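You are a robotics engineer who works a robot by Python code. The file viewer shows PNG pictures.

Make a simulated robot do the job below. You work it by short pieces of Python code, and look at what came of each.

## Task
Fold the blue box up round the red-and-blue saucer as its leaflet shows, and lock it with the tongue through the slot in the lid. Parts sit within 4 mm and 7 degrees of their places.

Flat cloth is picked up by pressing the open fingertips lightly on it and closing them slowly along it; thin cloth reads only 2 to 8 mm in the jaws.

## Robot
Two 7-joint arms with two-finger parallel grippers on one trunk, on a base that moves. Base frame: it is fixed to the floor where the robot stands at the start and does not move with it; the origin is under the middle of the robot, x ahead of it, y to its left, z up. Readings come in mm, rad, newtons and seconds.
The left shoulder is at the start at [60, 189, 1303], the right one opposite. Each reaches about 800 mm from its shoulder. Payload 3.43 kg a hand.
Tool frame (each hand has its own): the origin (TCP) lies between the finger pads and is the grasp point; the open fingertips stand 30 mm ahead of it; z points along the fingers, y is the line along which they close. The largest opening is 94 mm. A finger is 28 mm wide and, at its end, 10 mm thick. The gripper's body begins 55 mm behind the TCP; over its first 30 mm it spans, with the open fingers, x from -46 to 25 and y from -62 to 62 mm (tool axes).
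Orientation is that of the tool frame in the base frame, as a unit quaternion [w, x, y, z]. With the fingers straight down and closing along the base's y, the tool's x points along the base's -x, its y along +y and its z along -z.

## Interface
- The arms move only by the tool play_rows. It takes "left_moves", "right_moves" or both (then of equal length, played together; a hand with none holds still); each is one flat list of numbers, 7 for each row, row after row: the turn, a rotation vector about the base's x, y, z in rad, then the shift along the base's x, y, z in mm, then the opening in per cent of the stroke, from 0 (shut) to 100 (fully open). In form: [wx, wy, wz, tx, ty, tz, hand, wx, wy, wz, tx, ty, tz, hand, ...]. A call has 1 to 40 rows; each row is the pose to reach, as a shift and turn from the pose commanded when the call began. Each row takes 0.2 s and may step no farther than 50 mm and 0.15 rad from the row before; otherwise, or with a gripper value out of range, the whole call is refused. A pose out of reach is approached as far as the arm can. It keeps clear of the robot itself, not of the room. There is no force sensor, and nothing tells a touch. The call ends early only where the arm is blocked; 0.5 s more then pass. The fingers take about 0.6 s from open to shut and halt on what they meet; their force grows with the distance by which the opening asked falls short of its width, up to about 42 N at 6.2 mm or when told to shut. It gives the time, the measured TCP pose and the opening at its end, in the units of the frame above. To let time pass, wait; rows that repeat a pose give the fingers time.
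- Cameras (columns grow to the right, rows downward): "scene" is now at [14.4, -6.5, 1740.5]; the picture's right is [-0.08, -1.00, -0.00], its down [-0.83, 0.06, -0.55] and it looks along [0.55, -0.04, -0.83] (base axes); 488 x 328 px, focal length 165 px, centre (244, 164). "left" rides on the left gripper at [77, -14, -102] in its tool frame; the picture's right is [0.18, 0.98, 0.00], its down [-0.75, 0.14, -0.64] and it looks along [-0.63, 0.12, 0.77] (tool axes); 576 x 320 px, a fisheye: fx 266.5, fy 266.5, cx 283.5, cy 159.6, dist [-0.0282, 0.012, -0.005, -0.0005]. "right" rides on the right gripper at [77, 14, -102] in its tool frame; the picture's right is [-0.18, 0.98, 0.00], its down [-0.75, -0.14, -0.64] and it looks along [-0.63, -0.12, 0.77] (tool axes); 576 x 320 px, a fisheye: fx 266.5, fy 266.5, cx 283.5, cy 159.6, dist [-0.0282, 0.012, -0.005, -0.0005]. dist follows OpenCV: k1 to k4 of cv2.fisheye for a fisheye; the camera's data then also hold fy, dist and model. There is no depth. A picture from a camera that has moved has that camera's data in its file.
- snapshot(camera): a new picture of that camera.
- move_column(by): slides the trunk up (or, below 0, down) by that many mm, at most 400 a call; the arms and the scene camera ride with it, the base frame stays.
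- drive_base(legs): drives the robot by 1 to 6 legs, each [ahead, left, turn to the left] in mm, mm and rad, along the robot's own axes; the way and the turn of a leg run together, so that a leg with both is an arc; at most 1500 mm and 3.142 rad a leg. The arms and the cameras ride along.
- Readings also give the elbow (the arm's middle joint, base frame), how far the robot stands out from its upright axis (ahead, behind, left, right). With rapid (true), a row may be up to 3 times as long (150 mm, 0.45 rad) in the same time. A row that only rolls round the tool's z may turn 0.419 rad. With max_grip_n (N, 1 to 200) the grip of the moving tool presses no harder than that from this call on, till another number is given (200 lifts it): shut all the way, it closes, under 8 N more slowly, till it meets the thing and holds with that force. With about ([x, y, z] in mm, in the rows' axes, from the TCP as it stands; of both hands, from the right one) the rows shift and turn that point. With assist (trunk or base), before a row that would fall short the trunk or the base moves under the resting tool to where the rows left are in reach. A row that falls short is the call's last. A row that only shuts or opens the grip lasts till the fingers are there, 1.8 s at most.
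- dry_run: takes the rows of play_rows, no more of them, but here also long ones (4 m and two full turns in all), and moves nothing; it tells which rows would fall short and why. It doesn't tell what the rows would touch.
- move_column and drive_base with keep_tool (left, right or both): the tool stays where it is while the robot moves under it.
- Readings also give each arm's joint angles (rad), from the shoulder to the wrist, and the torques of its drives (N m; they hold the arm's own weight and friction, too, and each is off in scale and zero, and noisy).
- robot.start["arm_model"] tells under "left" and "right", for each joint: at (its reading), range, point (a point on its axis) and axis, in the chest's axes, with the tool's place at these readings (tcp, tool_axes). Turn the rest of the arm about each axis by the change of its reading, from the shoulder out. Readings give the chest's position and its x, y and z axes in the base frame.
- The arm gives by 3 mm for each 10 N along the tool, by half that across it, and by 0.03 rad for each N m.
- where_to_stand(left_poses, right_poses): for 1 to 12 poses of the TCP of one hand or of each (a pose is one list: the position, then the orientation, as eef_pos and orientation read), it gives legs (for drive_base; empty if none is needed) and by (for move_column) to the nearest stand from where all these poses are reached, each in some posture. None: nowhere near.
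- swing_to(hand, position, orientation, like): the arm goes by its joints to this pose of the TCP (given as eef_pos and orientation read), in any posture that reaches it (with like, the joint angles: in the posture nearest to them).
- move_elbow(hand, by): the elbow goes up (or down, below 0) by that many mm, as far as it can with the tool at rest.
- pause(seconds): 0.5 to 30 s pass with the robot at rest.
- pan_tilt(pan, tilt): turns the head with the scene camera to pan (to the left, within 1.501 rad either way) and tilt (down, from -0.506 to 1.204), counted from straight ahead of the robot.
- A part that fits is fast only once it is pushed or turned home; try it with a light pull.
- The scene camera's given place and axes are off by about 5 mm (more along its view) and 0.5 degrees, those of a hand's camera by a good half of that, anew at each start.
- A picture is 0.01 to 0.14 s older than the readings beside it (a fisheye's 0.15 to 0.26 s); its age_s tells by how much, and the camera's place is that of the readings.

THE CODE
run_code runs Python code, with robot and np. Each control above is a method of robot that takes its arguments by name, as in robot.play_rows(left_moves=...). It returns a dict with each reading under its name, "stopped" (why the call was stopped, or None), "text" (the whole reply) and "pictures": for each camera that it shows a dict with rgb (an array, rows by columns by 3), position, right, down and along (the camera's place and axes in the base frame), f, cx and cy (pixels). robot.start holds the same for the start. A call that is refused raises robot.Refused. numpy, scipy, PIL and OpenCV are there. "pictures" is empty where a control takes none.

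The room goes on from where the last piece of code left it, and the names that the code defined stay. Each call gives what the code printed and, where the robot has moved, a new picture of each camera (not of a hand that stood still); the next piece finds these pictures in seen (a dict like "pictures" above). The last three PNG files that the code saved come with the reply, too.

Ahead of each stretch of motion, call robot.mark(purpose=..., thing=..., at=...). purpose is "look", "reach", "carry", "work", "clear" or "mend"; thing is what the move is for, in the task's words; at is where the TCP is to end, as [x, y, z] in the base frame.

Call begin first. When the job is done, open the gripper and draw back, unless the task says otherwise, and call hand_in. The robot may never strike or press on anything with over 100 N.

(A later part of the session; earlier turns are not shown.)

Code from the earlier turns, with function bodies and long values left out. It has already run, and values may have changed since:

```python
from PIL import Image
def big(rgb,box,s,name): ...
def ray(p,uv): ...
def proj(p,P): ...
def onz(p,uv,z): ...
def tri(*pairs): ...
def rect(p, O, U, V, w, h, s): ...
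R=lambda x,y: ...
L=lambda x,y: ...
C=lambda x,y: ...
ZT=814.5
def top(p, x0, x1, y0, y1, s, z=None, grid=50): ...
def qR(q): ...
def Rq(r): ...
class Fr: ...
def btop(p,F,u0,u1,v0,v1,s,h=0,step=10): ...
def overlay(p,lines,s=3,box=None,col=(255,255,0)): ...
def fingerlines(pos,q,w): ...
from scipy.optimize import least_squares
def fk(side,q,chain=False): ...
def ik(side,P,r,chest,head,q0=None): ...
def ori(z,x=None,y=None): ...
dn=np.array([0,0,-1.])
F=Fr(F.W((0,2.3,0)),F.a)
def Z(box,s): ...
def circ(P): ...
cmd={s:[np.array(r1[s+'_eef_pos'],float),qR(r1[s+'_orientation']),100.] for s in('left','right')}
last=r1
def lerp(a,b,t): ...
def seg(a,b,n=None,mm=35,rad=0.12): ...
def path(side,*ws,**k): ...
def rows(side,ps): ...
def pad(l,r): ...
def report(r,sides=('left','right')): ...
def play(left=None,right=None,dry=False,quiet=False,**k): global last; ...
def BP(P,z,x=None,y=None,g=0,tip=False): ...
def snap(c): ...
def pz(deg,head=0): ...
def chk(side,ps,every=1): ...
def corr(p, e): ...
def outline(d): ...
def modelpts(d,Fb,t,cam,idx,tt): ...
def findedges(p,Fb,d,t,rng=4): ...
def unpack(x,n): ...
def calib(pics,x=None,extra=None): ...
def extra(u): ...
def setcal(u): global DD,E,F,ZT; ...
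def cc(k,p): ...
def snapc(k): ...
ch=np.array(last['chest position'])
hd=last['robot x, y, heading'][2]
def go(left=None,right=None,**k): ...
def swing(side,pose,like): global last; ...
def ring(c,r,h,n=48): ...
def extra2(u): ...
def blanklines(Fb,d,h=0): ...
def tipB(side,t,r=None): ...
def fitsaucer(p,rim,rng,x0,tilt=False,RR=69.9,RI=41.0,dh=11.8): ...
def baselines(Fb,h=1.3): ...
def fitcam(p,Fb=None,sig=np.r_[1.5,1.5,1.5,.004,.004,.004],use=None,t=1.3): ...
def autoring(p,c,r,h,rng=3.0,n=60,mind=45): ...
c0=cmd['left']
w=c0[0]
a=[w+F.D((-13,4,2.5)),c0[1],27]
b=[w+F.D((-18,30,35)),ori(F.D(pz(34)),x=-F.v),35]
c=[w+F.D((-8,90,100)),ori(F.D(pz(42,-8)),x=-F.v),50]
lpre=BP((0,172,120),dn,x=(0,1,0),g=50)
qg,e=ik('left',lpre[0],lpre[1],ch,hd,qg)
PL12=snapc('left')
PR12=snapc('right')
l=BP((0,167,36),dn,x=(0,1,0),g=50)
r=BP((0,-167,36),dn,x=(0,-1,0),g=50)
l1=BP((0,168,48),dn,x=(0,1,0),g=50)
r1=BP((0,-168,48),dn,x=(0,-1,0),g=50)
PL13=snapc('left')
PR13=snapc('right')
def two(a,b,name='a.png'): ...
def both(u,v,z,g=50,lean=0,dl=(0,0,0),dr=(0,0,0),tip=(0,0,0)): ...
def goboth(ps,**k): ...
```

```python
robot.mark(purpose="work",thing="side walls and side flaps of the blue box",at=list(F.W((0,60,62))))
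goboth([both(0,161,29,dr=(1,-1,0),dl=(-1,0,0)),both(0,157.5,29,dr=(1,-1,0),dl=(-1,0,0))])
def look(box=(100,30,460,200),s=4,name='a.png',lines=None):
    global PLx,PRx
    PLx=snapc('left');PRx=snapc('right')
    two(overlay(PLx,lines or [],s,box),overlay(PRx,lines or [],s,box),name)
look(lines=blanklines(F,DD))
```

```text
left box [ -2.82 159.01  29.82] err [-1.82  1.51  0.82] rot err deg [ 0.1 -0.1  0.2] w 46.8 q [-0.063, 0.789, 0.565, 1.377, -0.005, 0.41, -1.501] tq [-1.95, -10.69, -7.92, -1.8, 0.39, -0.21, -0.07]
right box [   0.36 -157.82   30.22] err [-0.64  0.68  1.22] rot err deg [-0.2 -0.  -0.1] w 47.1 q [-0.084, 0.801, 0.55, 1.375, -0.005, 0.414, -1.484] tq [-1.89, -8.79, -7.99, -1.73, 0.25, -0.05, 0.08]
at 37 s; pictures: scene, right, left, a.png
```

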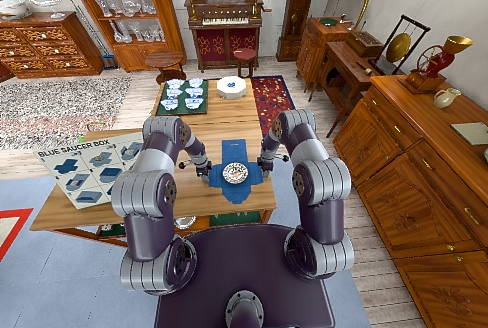

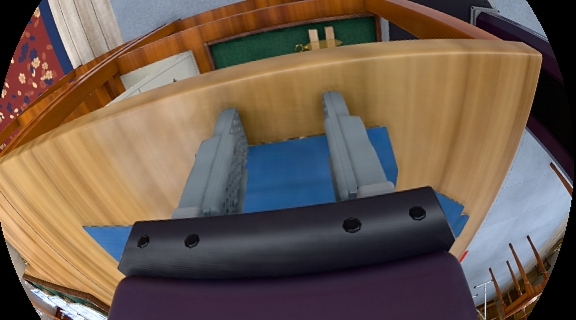

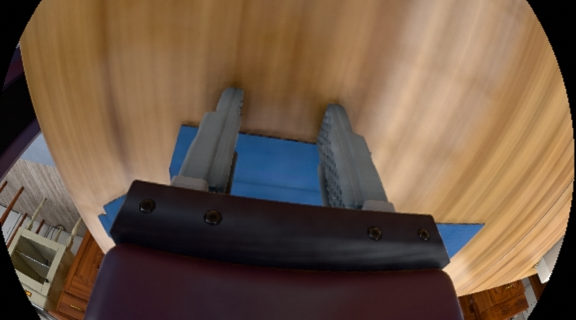

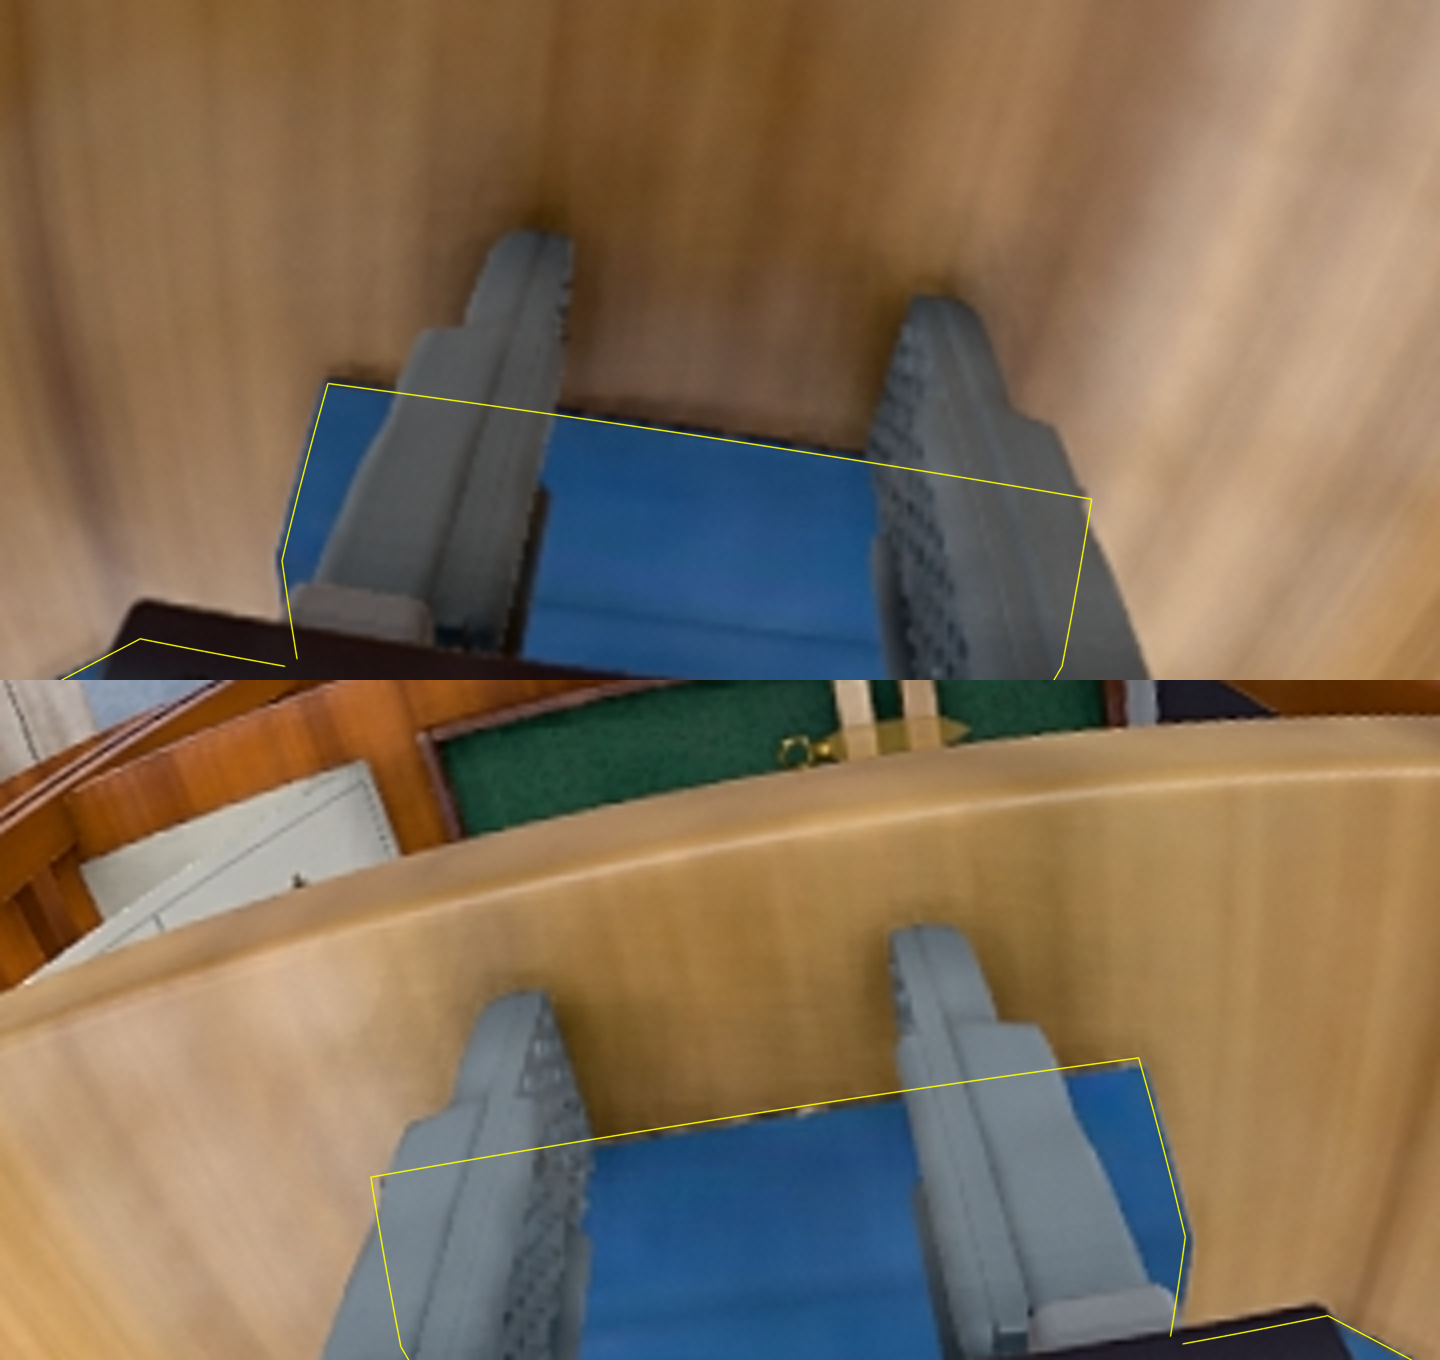

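```python
def eq(th1,th2,L1=30,L2=40.2,c=74.6):
    a,b=np.radians(th1),np.radians(th1+th2);return c+L1*np.cos(a)+L2*np.cos(b),L1*np.sin(a)+L2*np.sin(b)
ps=[]
for th in (1.5,3.5,6,9,12):
    v,z=eq(th,th);ps.append(both(0,v+14-1.9,z+29.3,dr=(1,-.7,0),dl=(0,0,0)))
goboth(ps)
look(box=(60,20,520,220),s=3)
big(snap('scene')['rgb'],(175,125,295,215),9,'b.png')
```

```text
left box [ -2.32 153.91  53.32] err [-2.32  1.14  1.43] rot err deg [ 0.5  0.1 -0. ] w 46.9 q [-0.075, 0.735, 0.555, 1.408, -0.017, 0.445, -1.48] tq [-4.05, -11.62, -9.02, -2.55, 1.03, -0.24, 0.04]
right box [  -0.12 -153.77   52.22] err [-1.12 -0.3   0.33] rot err deg [-0.5  0.1 -0.1] w 47.1 q [-0.099, 0.744, 0.541, 1.41, -0.019, 0.447, -1.452] tq [-4.8, -8.12, -8.93, -2.77, 1.02, -0.36, -0.04]
at 39 s; pictures: scene, right, left, a.png, b.png
```

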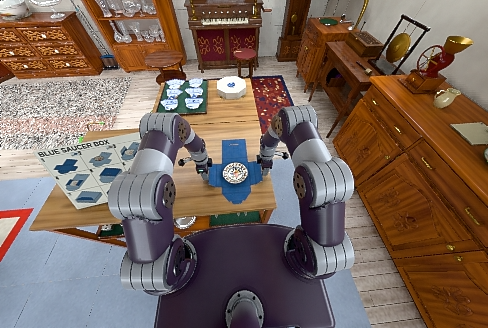

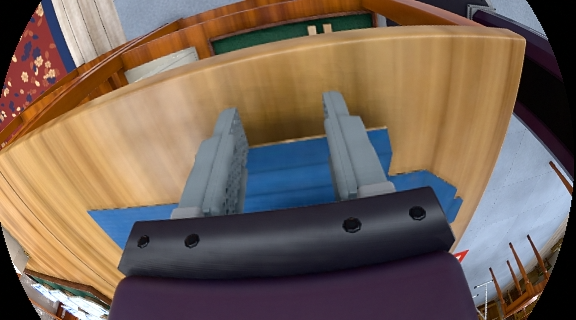

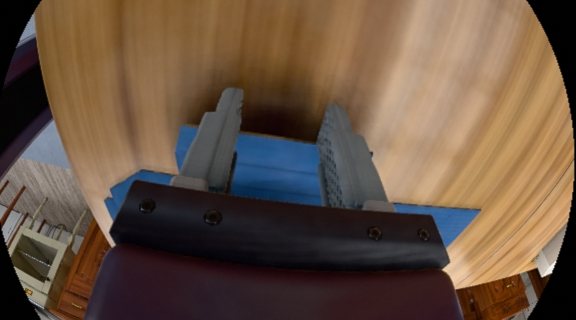

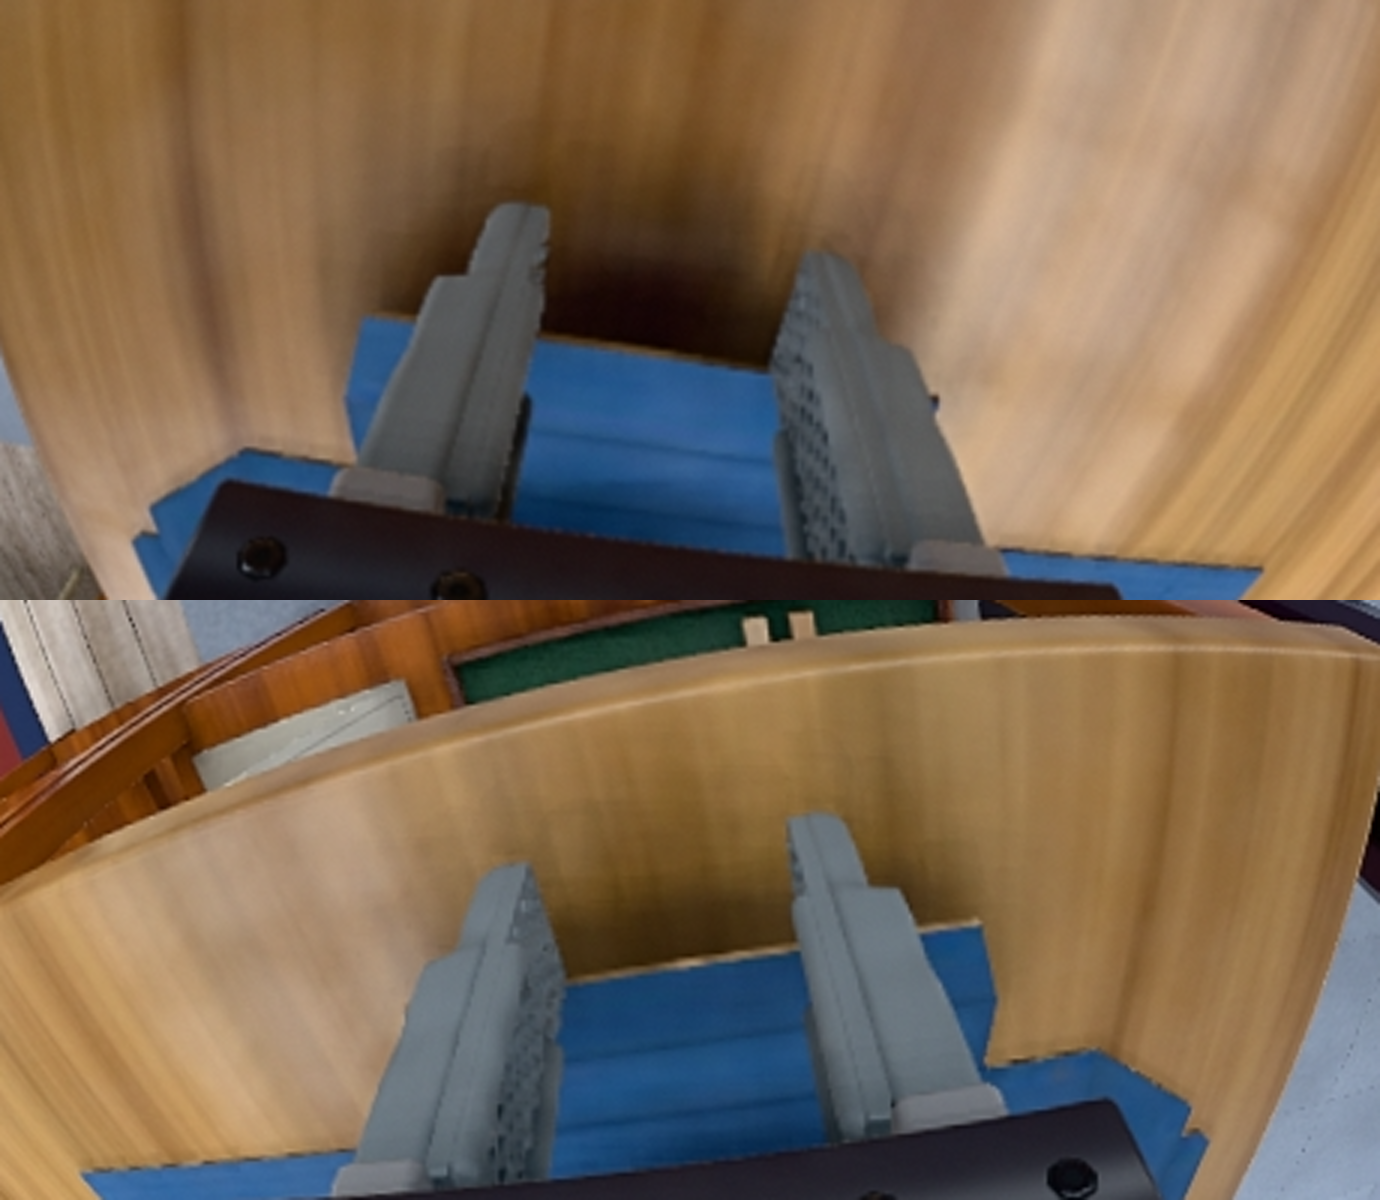

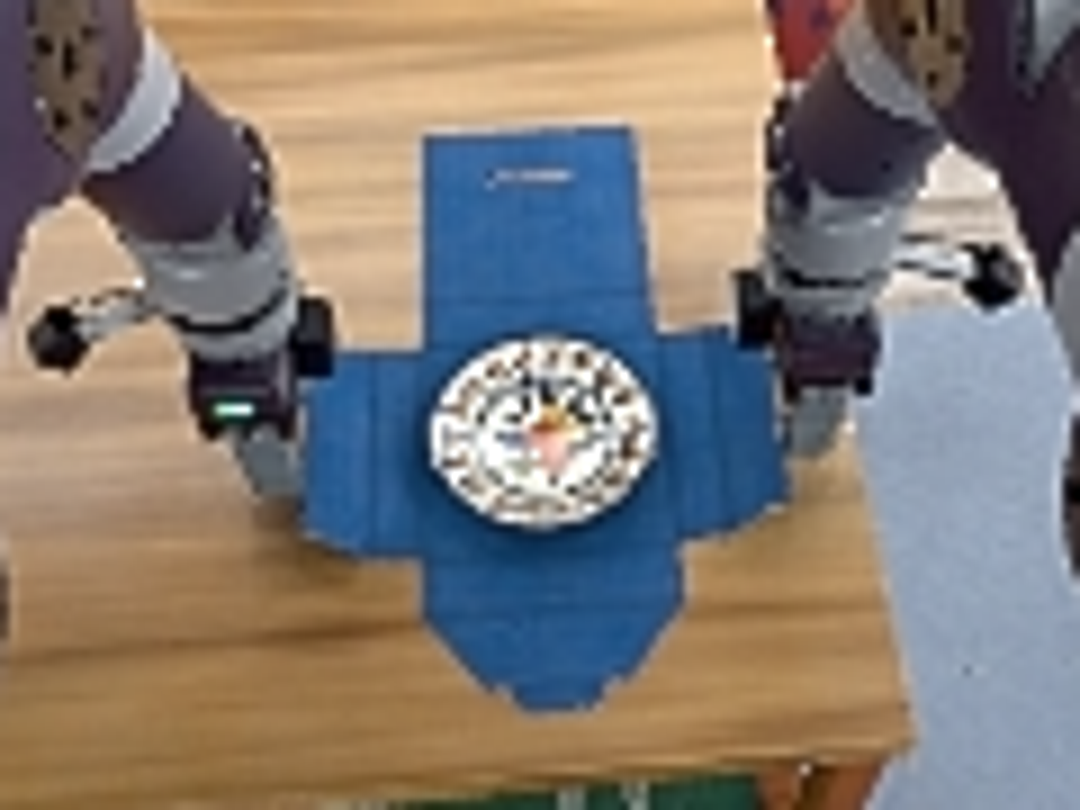

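```python
def force(side,r=None):
    r=r or last;q=np.array(r[side+'_joint angles']);t=np.array(r[side+'_joint torques'])
    return 
ps=[]
for t1,t2 in ((16,15),(21,19),(26,23),(32,27),(38,31),(44,34)):
    v,z=eq(t1,t2);ps.append(both(0,v+14-.6,z+28.5,dr=(1,0,0),dl=(1,0,0)))
goboth(ps)
def boxmodel(Fb,wl=0,fl=0,wr=0,fr=0,bw=0,lid=0,fw=0,ff=0,tg=0,z0=.8):
    out=[[(75,75,z0),(75,-75,z0),(-75,-75,z0),(-75,75,z0),(75,75,z0)]]
    def chain(c,Ls,angs):
        P=[np.array([c,z0])];a=0
        for l,t in zip(Ls,angs): a+=np.radians(t);P.append(P[-1]+l*np.array([np.cos(a),np.sin(a)]))
        return P
    for sg,an in((1,(wl,fl)),(-1,(wr,fr))):
        P=chain(74.6,(30,40.2),an);f=lambda u,p:(u,sg*p[0],p[1])
        out.append([f(73.4,P[0]),f(73.4,P[1]),f(62,P[2]),f(-62,P[2]),f(-73.4,P[1]),f(-73.4,P[0])]);out.append([f(73.4,P[1]),f(-73.4,P[1])])
    P=chain(75,(33,145.2),(bw,lid));f=lambda v,p:(p[0],v,p[1])
    out.append([f(74.7,P[0]),f(74.7,P[1]),f(74.7,P[2]),f(-74.7,P[2]),f(-74.7,P[1]),f(-74.7,P[0])]);out.append([f(74.7,P[1]),f(-74.7,P[1])])
    s=P[1]+(P[2]-P[1])*104/145.2;out.append([f(27,s),f(-27,s)])
    P=chain(75,(34.7,44.8,15),(fw,ff,tg));f=lambda v,p:(-p[0],v,p[1])
    out.append([f(74.7,P[0]),f(74.7,P[1]),f(39.5,P[2]),f(-39.5,P[2]),f(-74.7,P[1]),f(-74.7,P[0])]);out.append([f(74.7,P[1]),f(-74.7,P[1])])
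    m=P[2]+(P[3]-P[2])*.45
    out.append([f(24,P[2]),f(26,m),f(19,P[3]),f(-19,P[3]),f(-26,m),f(-24,P[2])])
    return [Fb.W(np.array(l,float)) for l in out]
mdl=boxmodel(F,44,34,44,34)
look(box=(60,20,520,220),s=3,lines=mdl)
PSx=snapc('scene');Image.fromarray(overlay(PSx,mdl,9,(175,125,295,215))).save('b.png')
```

```text
left box [ -1.51 117.26  91.92] err [-2.51 -0.68  3.25] rot err deg [ 0.1  0.1 -0. ] w 46.8 q [-0.161, 0.651, 0.527, 1.445, -0.003, 0.518, -1.405] tq [0.05, -12.06, -9.17, -2.37, 0.22, 0.0, -0.02]
right box [   0.31 -117.02   89.72] err [-0.69  0.92  1.05] rot err deg [-0.1 -0.2 -0.1] w 47.1 q [-0.185, 0.661, 0.513, 1.443, -0.007, 0.52, -1.381] tq [-0.15, -8.73, -9.08, -2.56, 0.13, 0.01, -0.07]
at 40 s; pictures: scene, right, left, a.png, b.png
```

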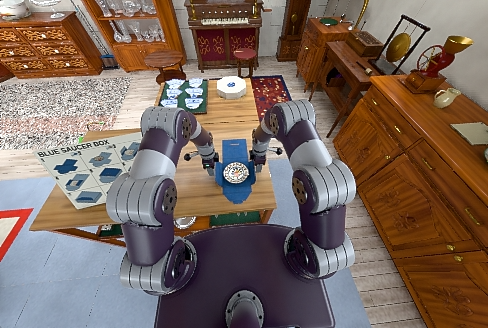

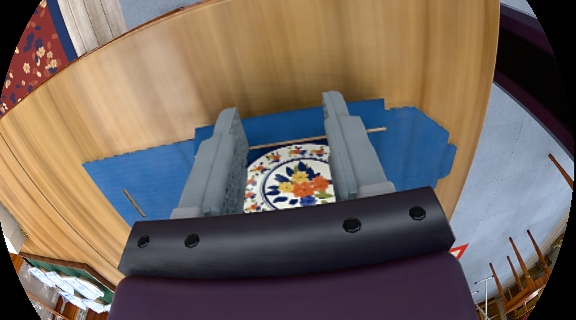

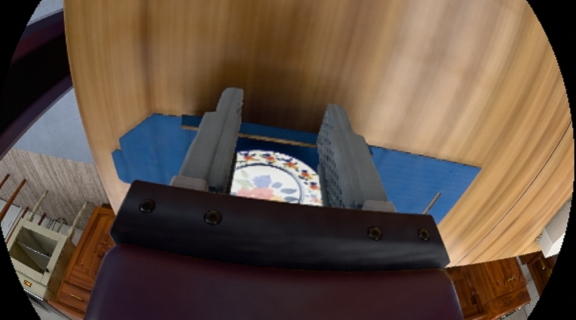

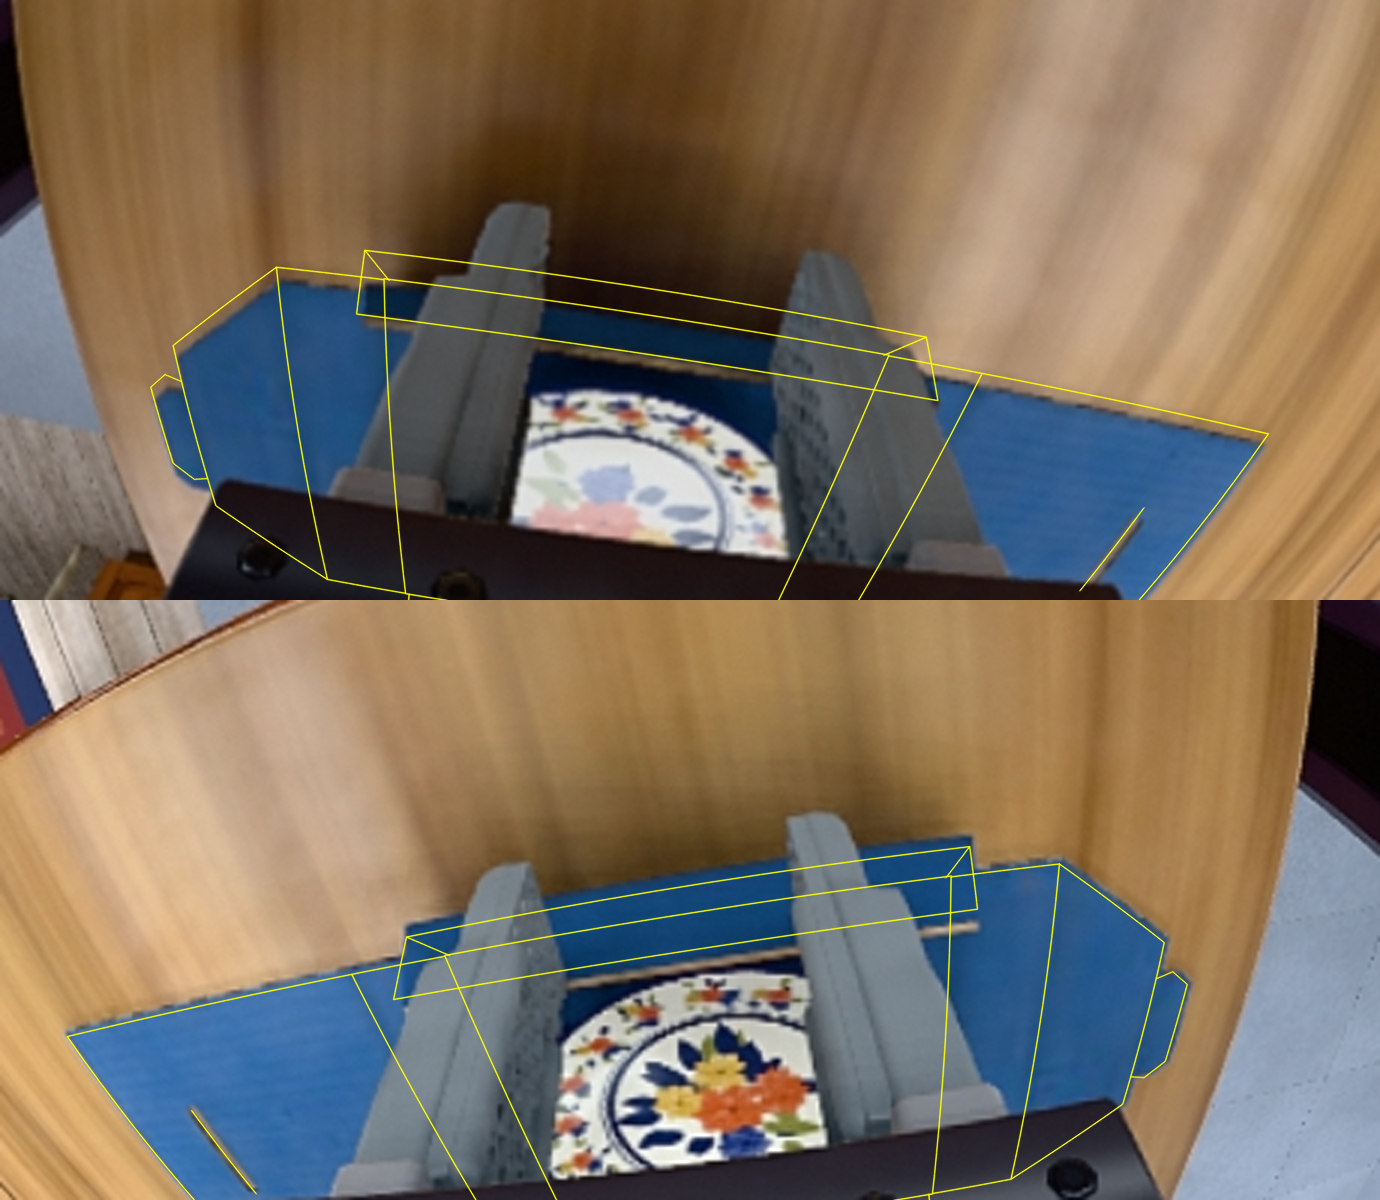

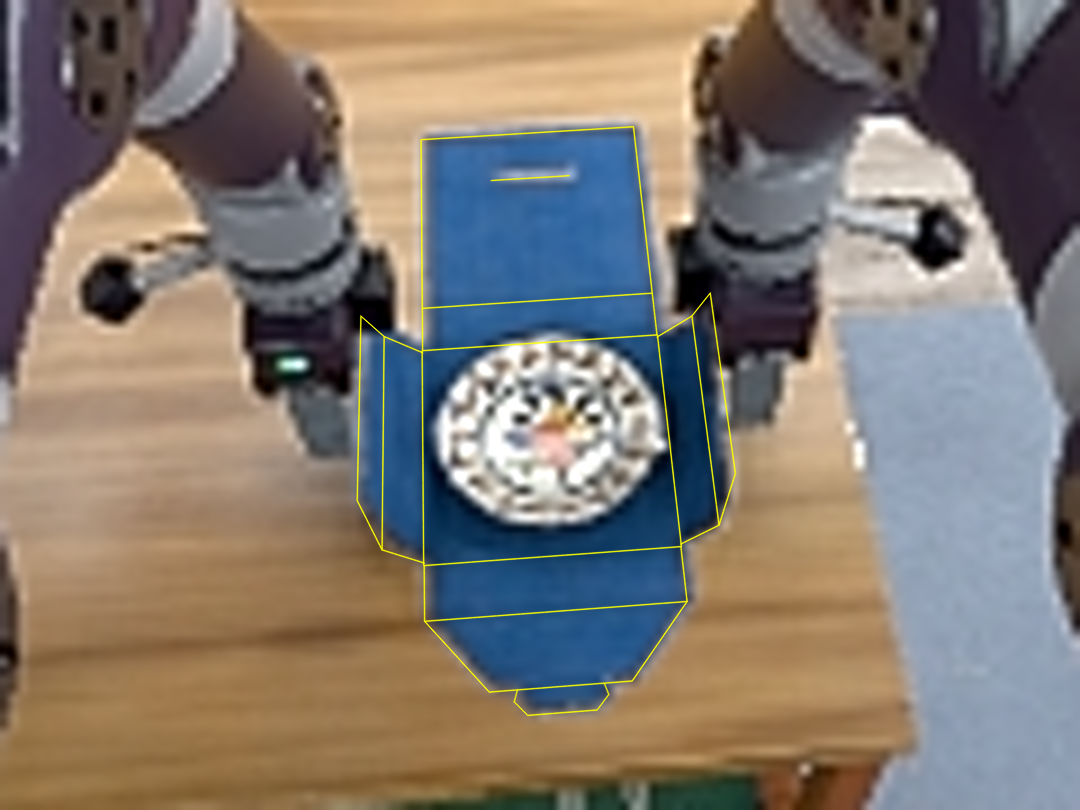

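```python
FLAT=[0,1,7,8,9,10,11,12,18,19,20,21]
print(len(outline(DD)))
NS=len(outline(DD))//2
FLAT=[0,1,7,8,9,10];FLAT=FLAT+[i+NS for i in FLAT]
def fitbox(ps,Fb,use=FLAT,rng=8):
    x=np.array([0,0,0.]);n=len(ps);sig=np.r_[np.tile([.8,.8,.8,.002,.002,.002],n)];e=np.zeros(6*n)
    mk=lambda x:Fr(Fb.W((x[0],x[1],0)),Fb.a+x[2]/200,Fb.c[2])
    for it in range(3):
        obs=[]
        for i,p in enumerate(ps):
            idx,tt,ob,nn=findedges(corr(p,e[6*i:6*i+6]),mk(x),DD,1.4,rng if it==0 else 3.5);m=np.isin(idx,use);obs.append((idx[m],tt[m],ob[m],nn[m]))
        def f(y):
            o=[];G=mk(y[:3])
            for i,p in enumerate(ps):
                idx,tt,ob,nn=obs[i]
                if not len(idx):continue
                c=corr(p,(y[3:]*sig)[6*i:6*i+6]);P,_,_=modelpts(DD,G,1.4,c['position'],idx,tt);o.append(((proj(c,P)-ob)*nn).sum(1)/.5)
            return np.concatenate(o+[y[3:],y[:3]/30])
        s=least_squares(f,np.r_[x,e/sig],loss='soft_l1');x=s.x[:3];e=s.x[3:]*sig
    print('box shift',x[:2],'yaw deg',round(np.degrees(x[2]/200),2),[len(o[0]) for o in obs],'rms',round(float(np.std(s.fun)*.5),2))
    return mk(x),[corr(p,e[6*i:6*i+6]) for i,p in enumerate(ps)]
F0=F
G,(cL,cR,cS)=fitbox([PLx,PRx,PSx],F)
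def onplane(p,uv,P0_,n):
    d=ray(p,uv);t=((P0_-p['position'])@n)/(d@n);return p['position']+d*t[:,None]
def hit_arc(p,uv,c,r,G):
    # ray meets cylinder (axis along u) about c=(v,z)
    o=G.B(p['position'])[1:]-c;d=(ray(p,uv)[0]@G.M)[1:];a=d@d;b=o@d;dd=b*b-a*(o@o-r*r)
    t=(-b-np.sqrt(max(dd,0)))/a;return G.B(p['position']+ray(p,uv)[0]*t)
z_=Z((60,20),3)
print('L wall top',G.B(onplane(cL,z_(360,286),G.W((-73.4,0,0)),G.u)),hit_arc(cL,z_(660,320),(74.6,.8),30,G))
print('L flap',G.B(onplane(cL,z_(365,322),G.W((-62,0,0)),G.u)))
print('R wall top',G.B(onplane(cR,z_(972,236),G.W((-73.4,0,0)),G.u)),G.B(onplane(cR,z_(407,325),G.W((73.4,0,0)),G.u)),hit_arc(cR,z_(680,276),(-74.6,.8),30,G))
print('R flap',G.B(onplane(cR,z_(978,327),G.W((-62,0,0)),G.u)))
print(G.B(last['left_eef_pos'])-[0,14,30],G.B(last['right_eef_pos'])-[0,-14,30])
```

```text
22
box shift [ 0.64 -3.05] yaw deg -0.12 [55, 59, 84] rms 0.22
L wall top [[-73.4   94.5   28.98]] [ 1.75 93.51 24.09]
L flap [[-62.   105.48  58.77]]
R wall top [[-73.4  -96.74  20.92]] [[ 73.4  -96.09  19.37]] [  0.02 -96.75  21.03]
R flap [[-62.   -97.15  59.61]]
[ -2.42 106.31  61.92] [ -0.09 -99.97  59.72]
at 40 s; pictures: none, as the robot has not moved
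```

```python
F=G
def tipboth(vl,zl,vr=None,zr=None,g=50,lean=0,u=0):
    vr=vl if vr is None else vr;zr=zl if zr is None else zr
    return both(u,vl,zl,g,lean,dl=(1.5,0,0),tip=(-14,0,30))[0],both(u,vr,zr,g,lean,tip=(-14,0,30))[1]
ps=[tipboth(105.5,50,101,49),tipboth(103,36,100,35),tipboth(99,24,98.5,21),tipboth(95,19,96.5,17)]
for t in (52,62,72,82,92,97):
    a=np.radians(t);z=min(30*np.sin(a)-4.5,24.5)
    v=74.6+.8+(30*np.cos(a) if t<=90 else z/np.tan(a));ps.append(tipboth(v,z))
goboth(ps)
mdl=boxmodel(F,97,21,97,46)
look(box=(60,20,520,220),s=3,lines=mdl)
PSx=snapc('scene');Image.fromarray(overlay(PSx,[],9,(175,125,295,215))).save('b.png')
```

```text
left box [ 1.08 87.24 55.92] err [-0.42  0.85  1.42] rot err deg [0.1 0.1 0.2] w 47.3 q [-0.237, 0.759, 0.527, 1.365, -0.005, 0.489, -1.328] tq [-1.09, -12.12, -9.06, -2.55, 0.32, -0.16, -0.03]
right box [ -0.47 -84.94  54.22] err [-0.47  1.46 -0.28] rot err deg [-0.2 -0.   0.1] w 47.1 q [-0.248, 0.766, 0.522, 1.372, -0.007, 0.48, -1.316] tq [-0.62, -9.4, -9.29, -2.66, 0.24, -0.19, -0.07]
at 43 s; pictures: scene, right, left, a.png, b.png
```

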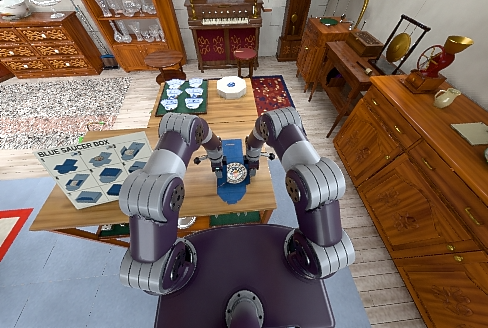

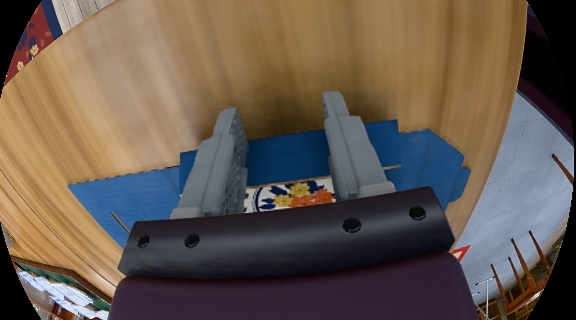

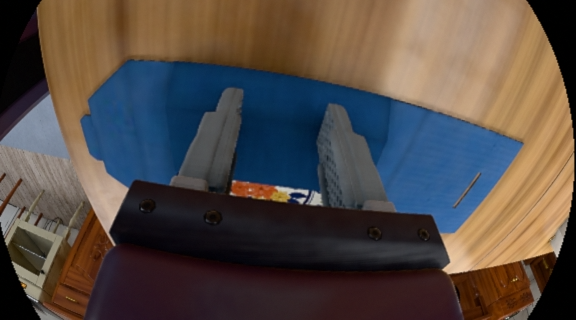

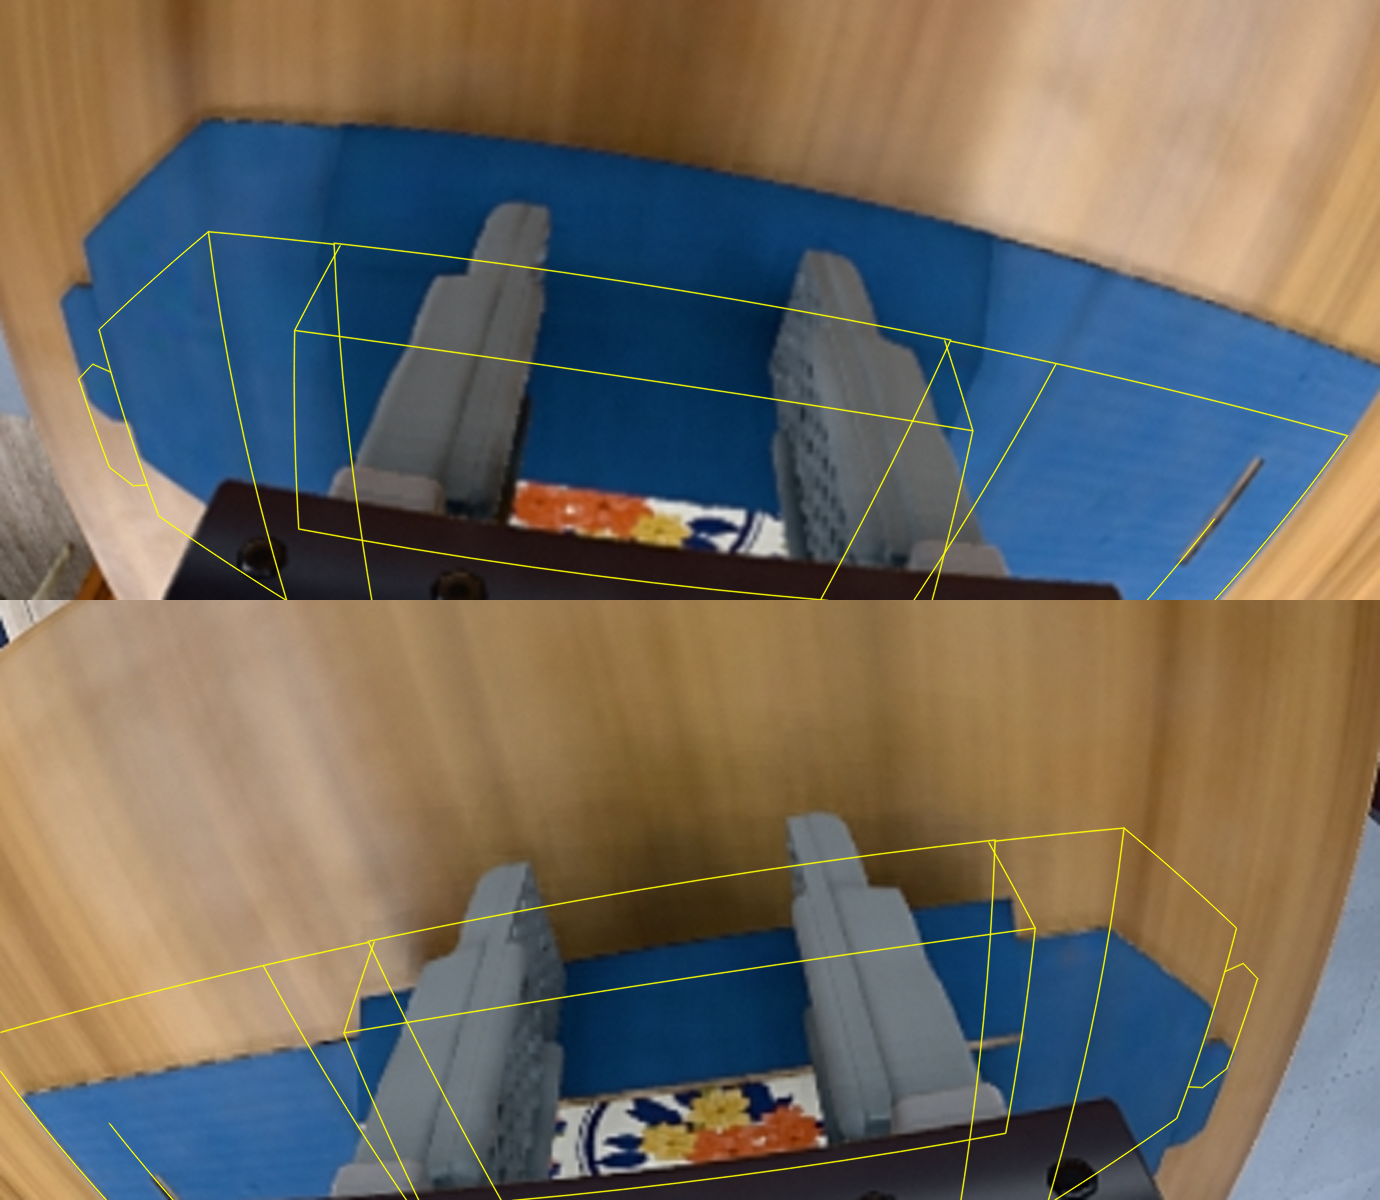

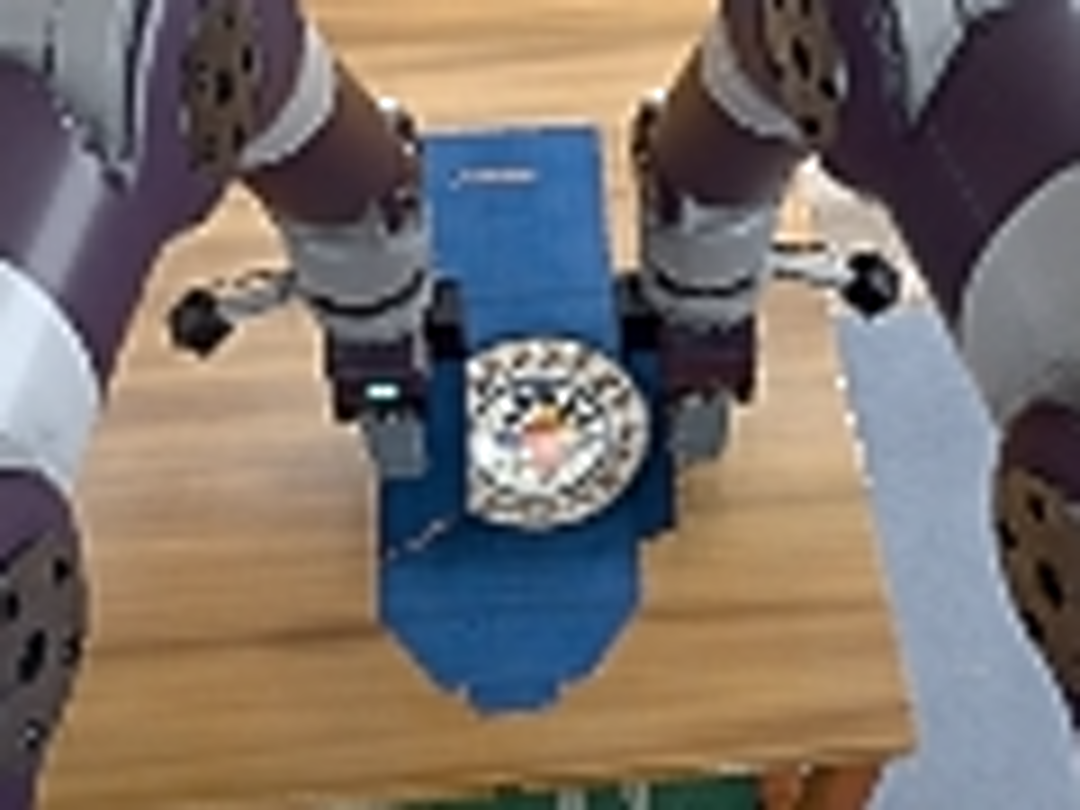

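```python
G,(cL,cR,cS)=fitbox([PLx,PRx,PSx],Fr(F.W((0,27,0)),F.a,ZT),rng=10)
z_=Z((60,20),3)
print('R wall top',G.B(onplane(cR,z_(1011,300),G.W((-73.4,0,0)),G.u)),hit_arc(cR,z_(680,343),(-74.6,.8),30,G))
print('R flap',G.B(onplane(cR,z_(1020,438),G.W((-62,0,0)),G.u)))
print('tips',G.B(last['left_eef_pos'])-[0,14,30],G.B(last['right_eef_pos'])-[0,-14,30])
whL=z_(572,510)
print('white spot',G.B(onz(cL,whL,ZT+8)))
Image.fromarray(np.hstack([btop(cS,G,-180,120,-130,130,3,h=0),btop(cS,G,-180,120,-130,130,3,h=19)])).save('b.png')
im=np.vstack([overlay(c,[],3,(60,20,520,220)) for c in (cL,cR)]).astype(float)
Image.fromarray((255*(im/255)**.55).astype(np.uint8)).save('a.png')
```

```text
box shift [0.86 2.52] yaw deg 0.14 [71, 57, 63] rms 0.25
R wall top [[-73.4  -98.76  17.73]] [ -1.62 -99.5   17.54]
R flap [[-62.   -95.16  55.69]]
tips [ 0.36 43.72 25.92] [  -1.6  -100.46   24.22]
white spot [[-11.2 -24.5   8. ]]
at 43 s; pictures: b.png, a.png
```

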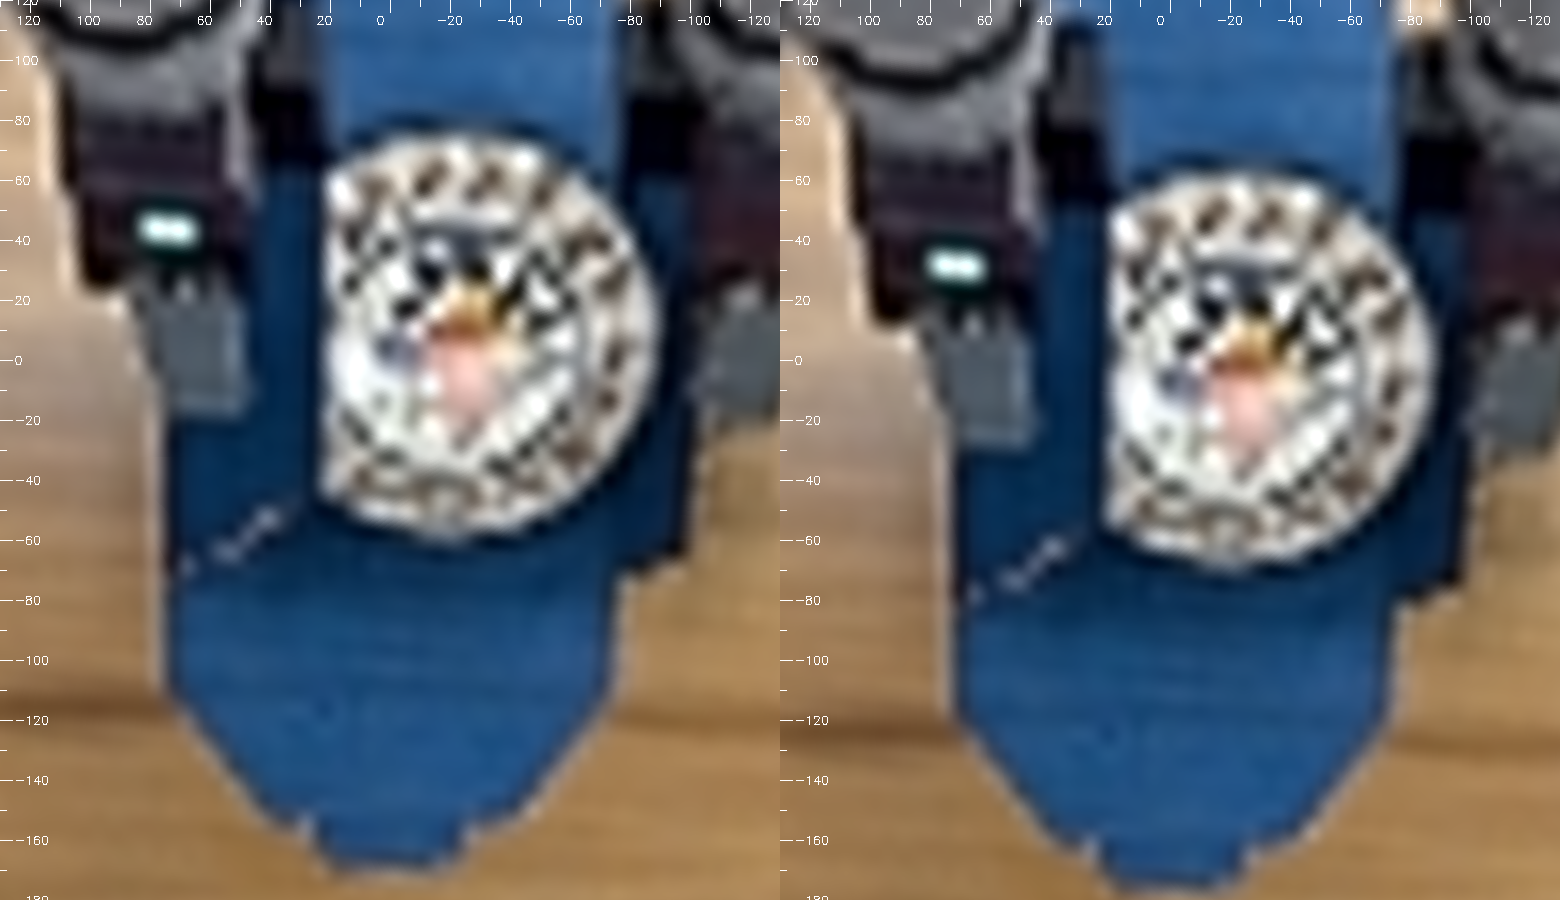

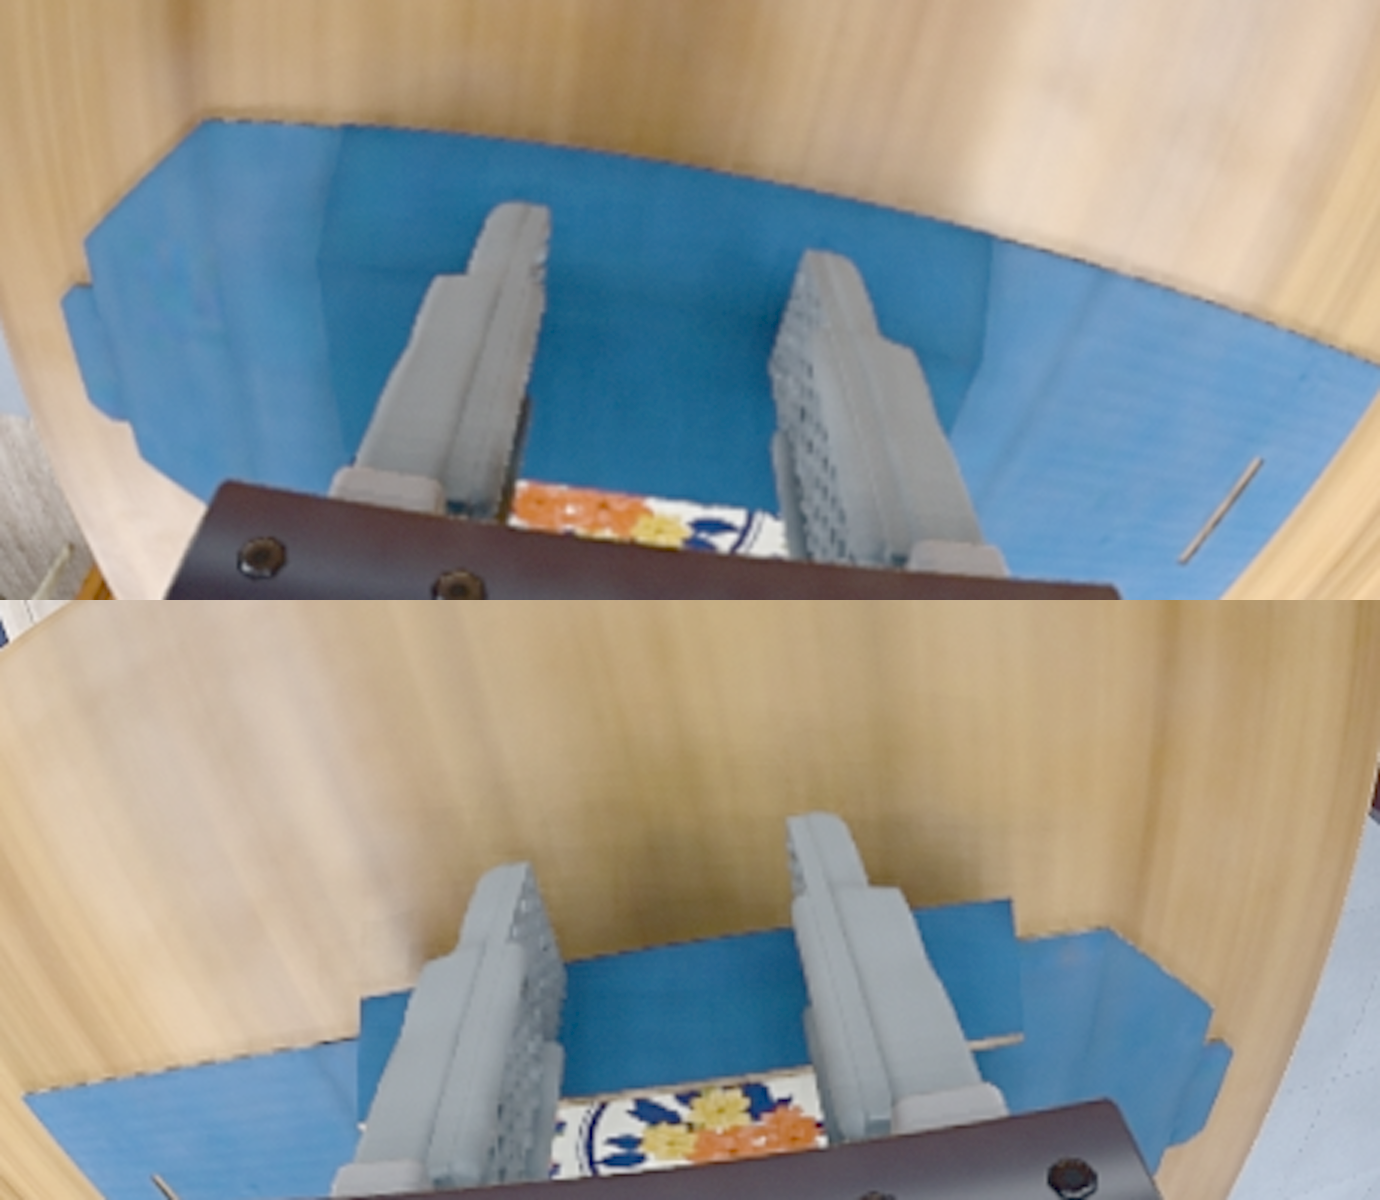

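```python
F=G
robot.mark(purpose="mend",thing="side walls of the blue box",at=list(F.W((0,100,110))))
print(F.B(cmd['left'][0]),F.B(cmd['right'][0]))
ps=[tipboth(50,32,104,25),tipboth(62,44,112,28),tipboth(78,62,120,36),tipboth(88,85,124,50)]
goboth(ps)
look(box=(60,20,520,220),s=3)
PSx=snapc('scene')
G,(cL,cR,cS)=fitbox([PLx,PRx,PSx],F,rng=8)
def gam(im,g=.6): return (255*(im/255.)**g).astype(np.uint8)
two(gam(overlay(cL,[],3,(60,20,520,220))),gam(overlay(cR,[],3,(60,20,520,220))))
Image.fromarray(gam(overlay(cS,[],10,(185,130,285,215)),.75)).save('b.png')
```

```text
[ 0.78 56.87 54.5 ] [  -1.14 -115.91   54.5 ]
left box [  0.06 101.58 116.52] err [-1.44 -0.42  1.52] rot err deg [-0.   0.2  0.1] w 47.3 q [-0.129, 0.588, 0.51, 1.473, 0.002, 0.567, -1.44] tq [0.21, -12.79, -9.65, -2.42, -0.17, 0.03, 0.03]
right box [   0.06 -136.     81.52] err [0.06 2.   1.52] rot err deg [-0.1 -0.1 -0.1] w 47.1 q [-0.197, 0.688, 0.515, 1.424, -0.002, 0.513, -1.372] tq [-0.25, -9.02, -9.3, -2.43, -0.12, 0.0, 0.01]
box shift [ 2.07 -0.66] yaw deg -0.05 [66, 53, 87] rms 0.23
at 44 s; pictures: scene, right, left, a.png, b.png
```

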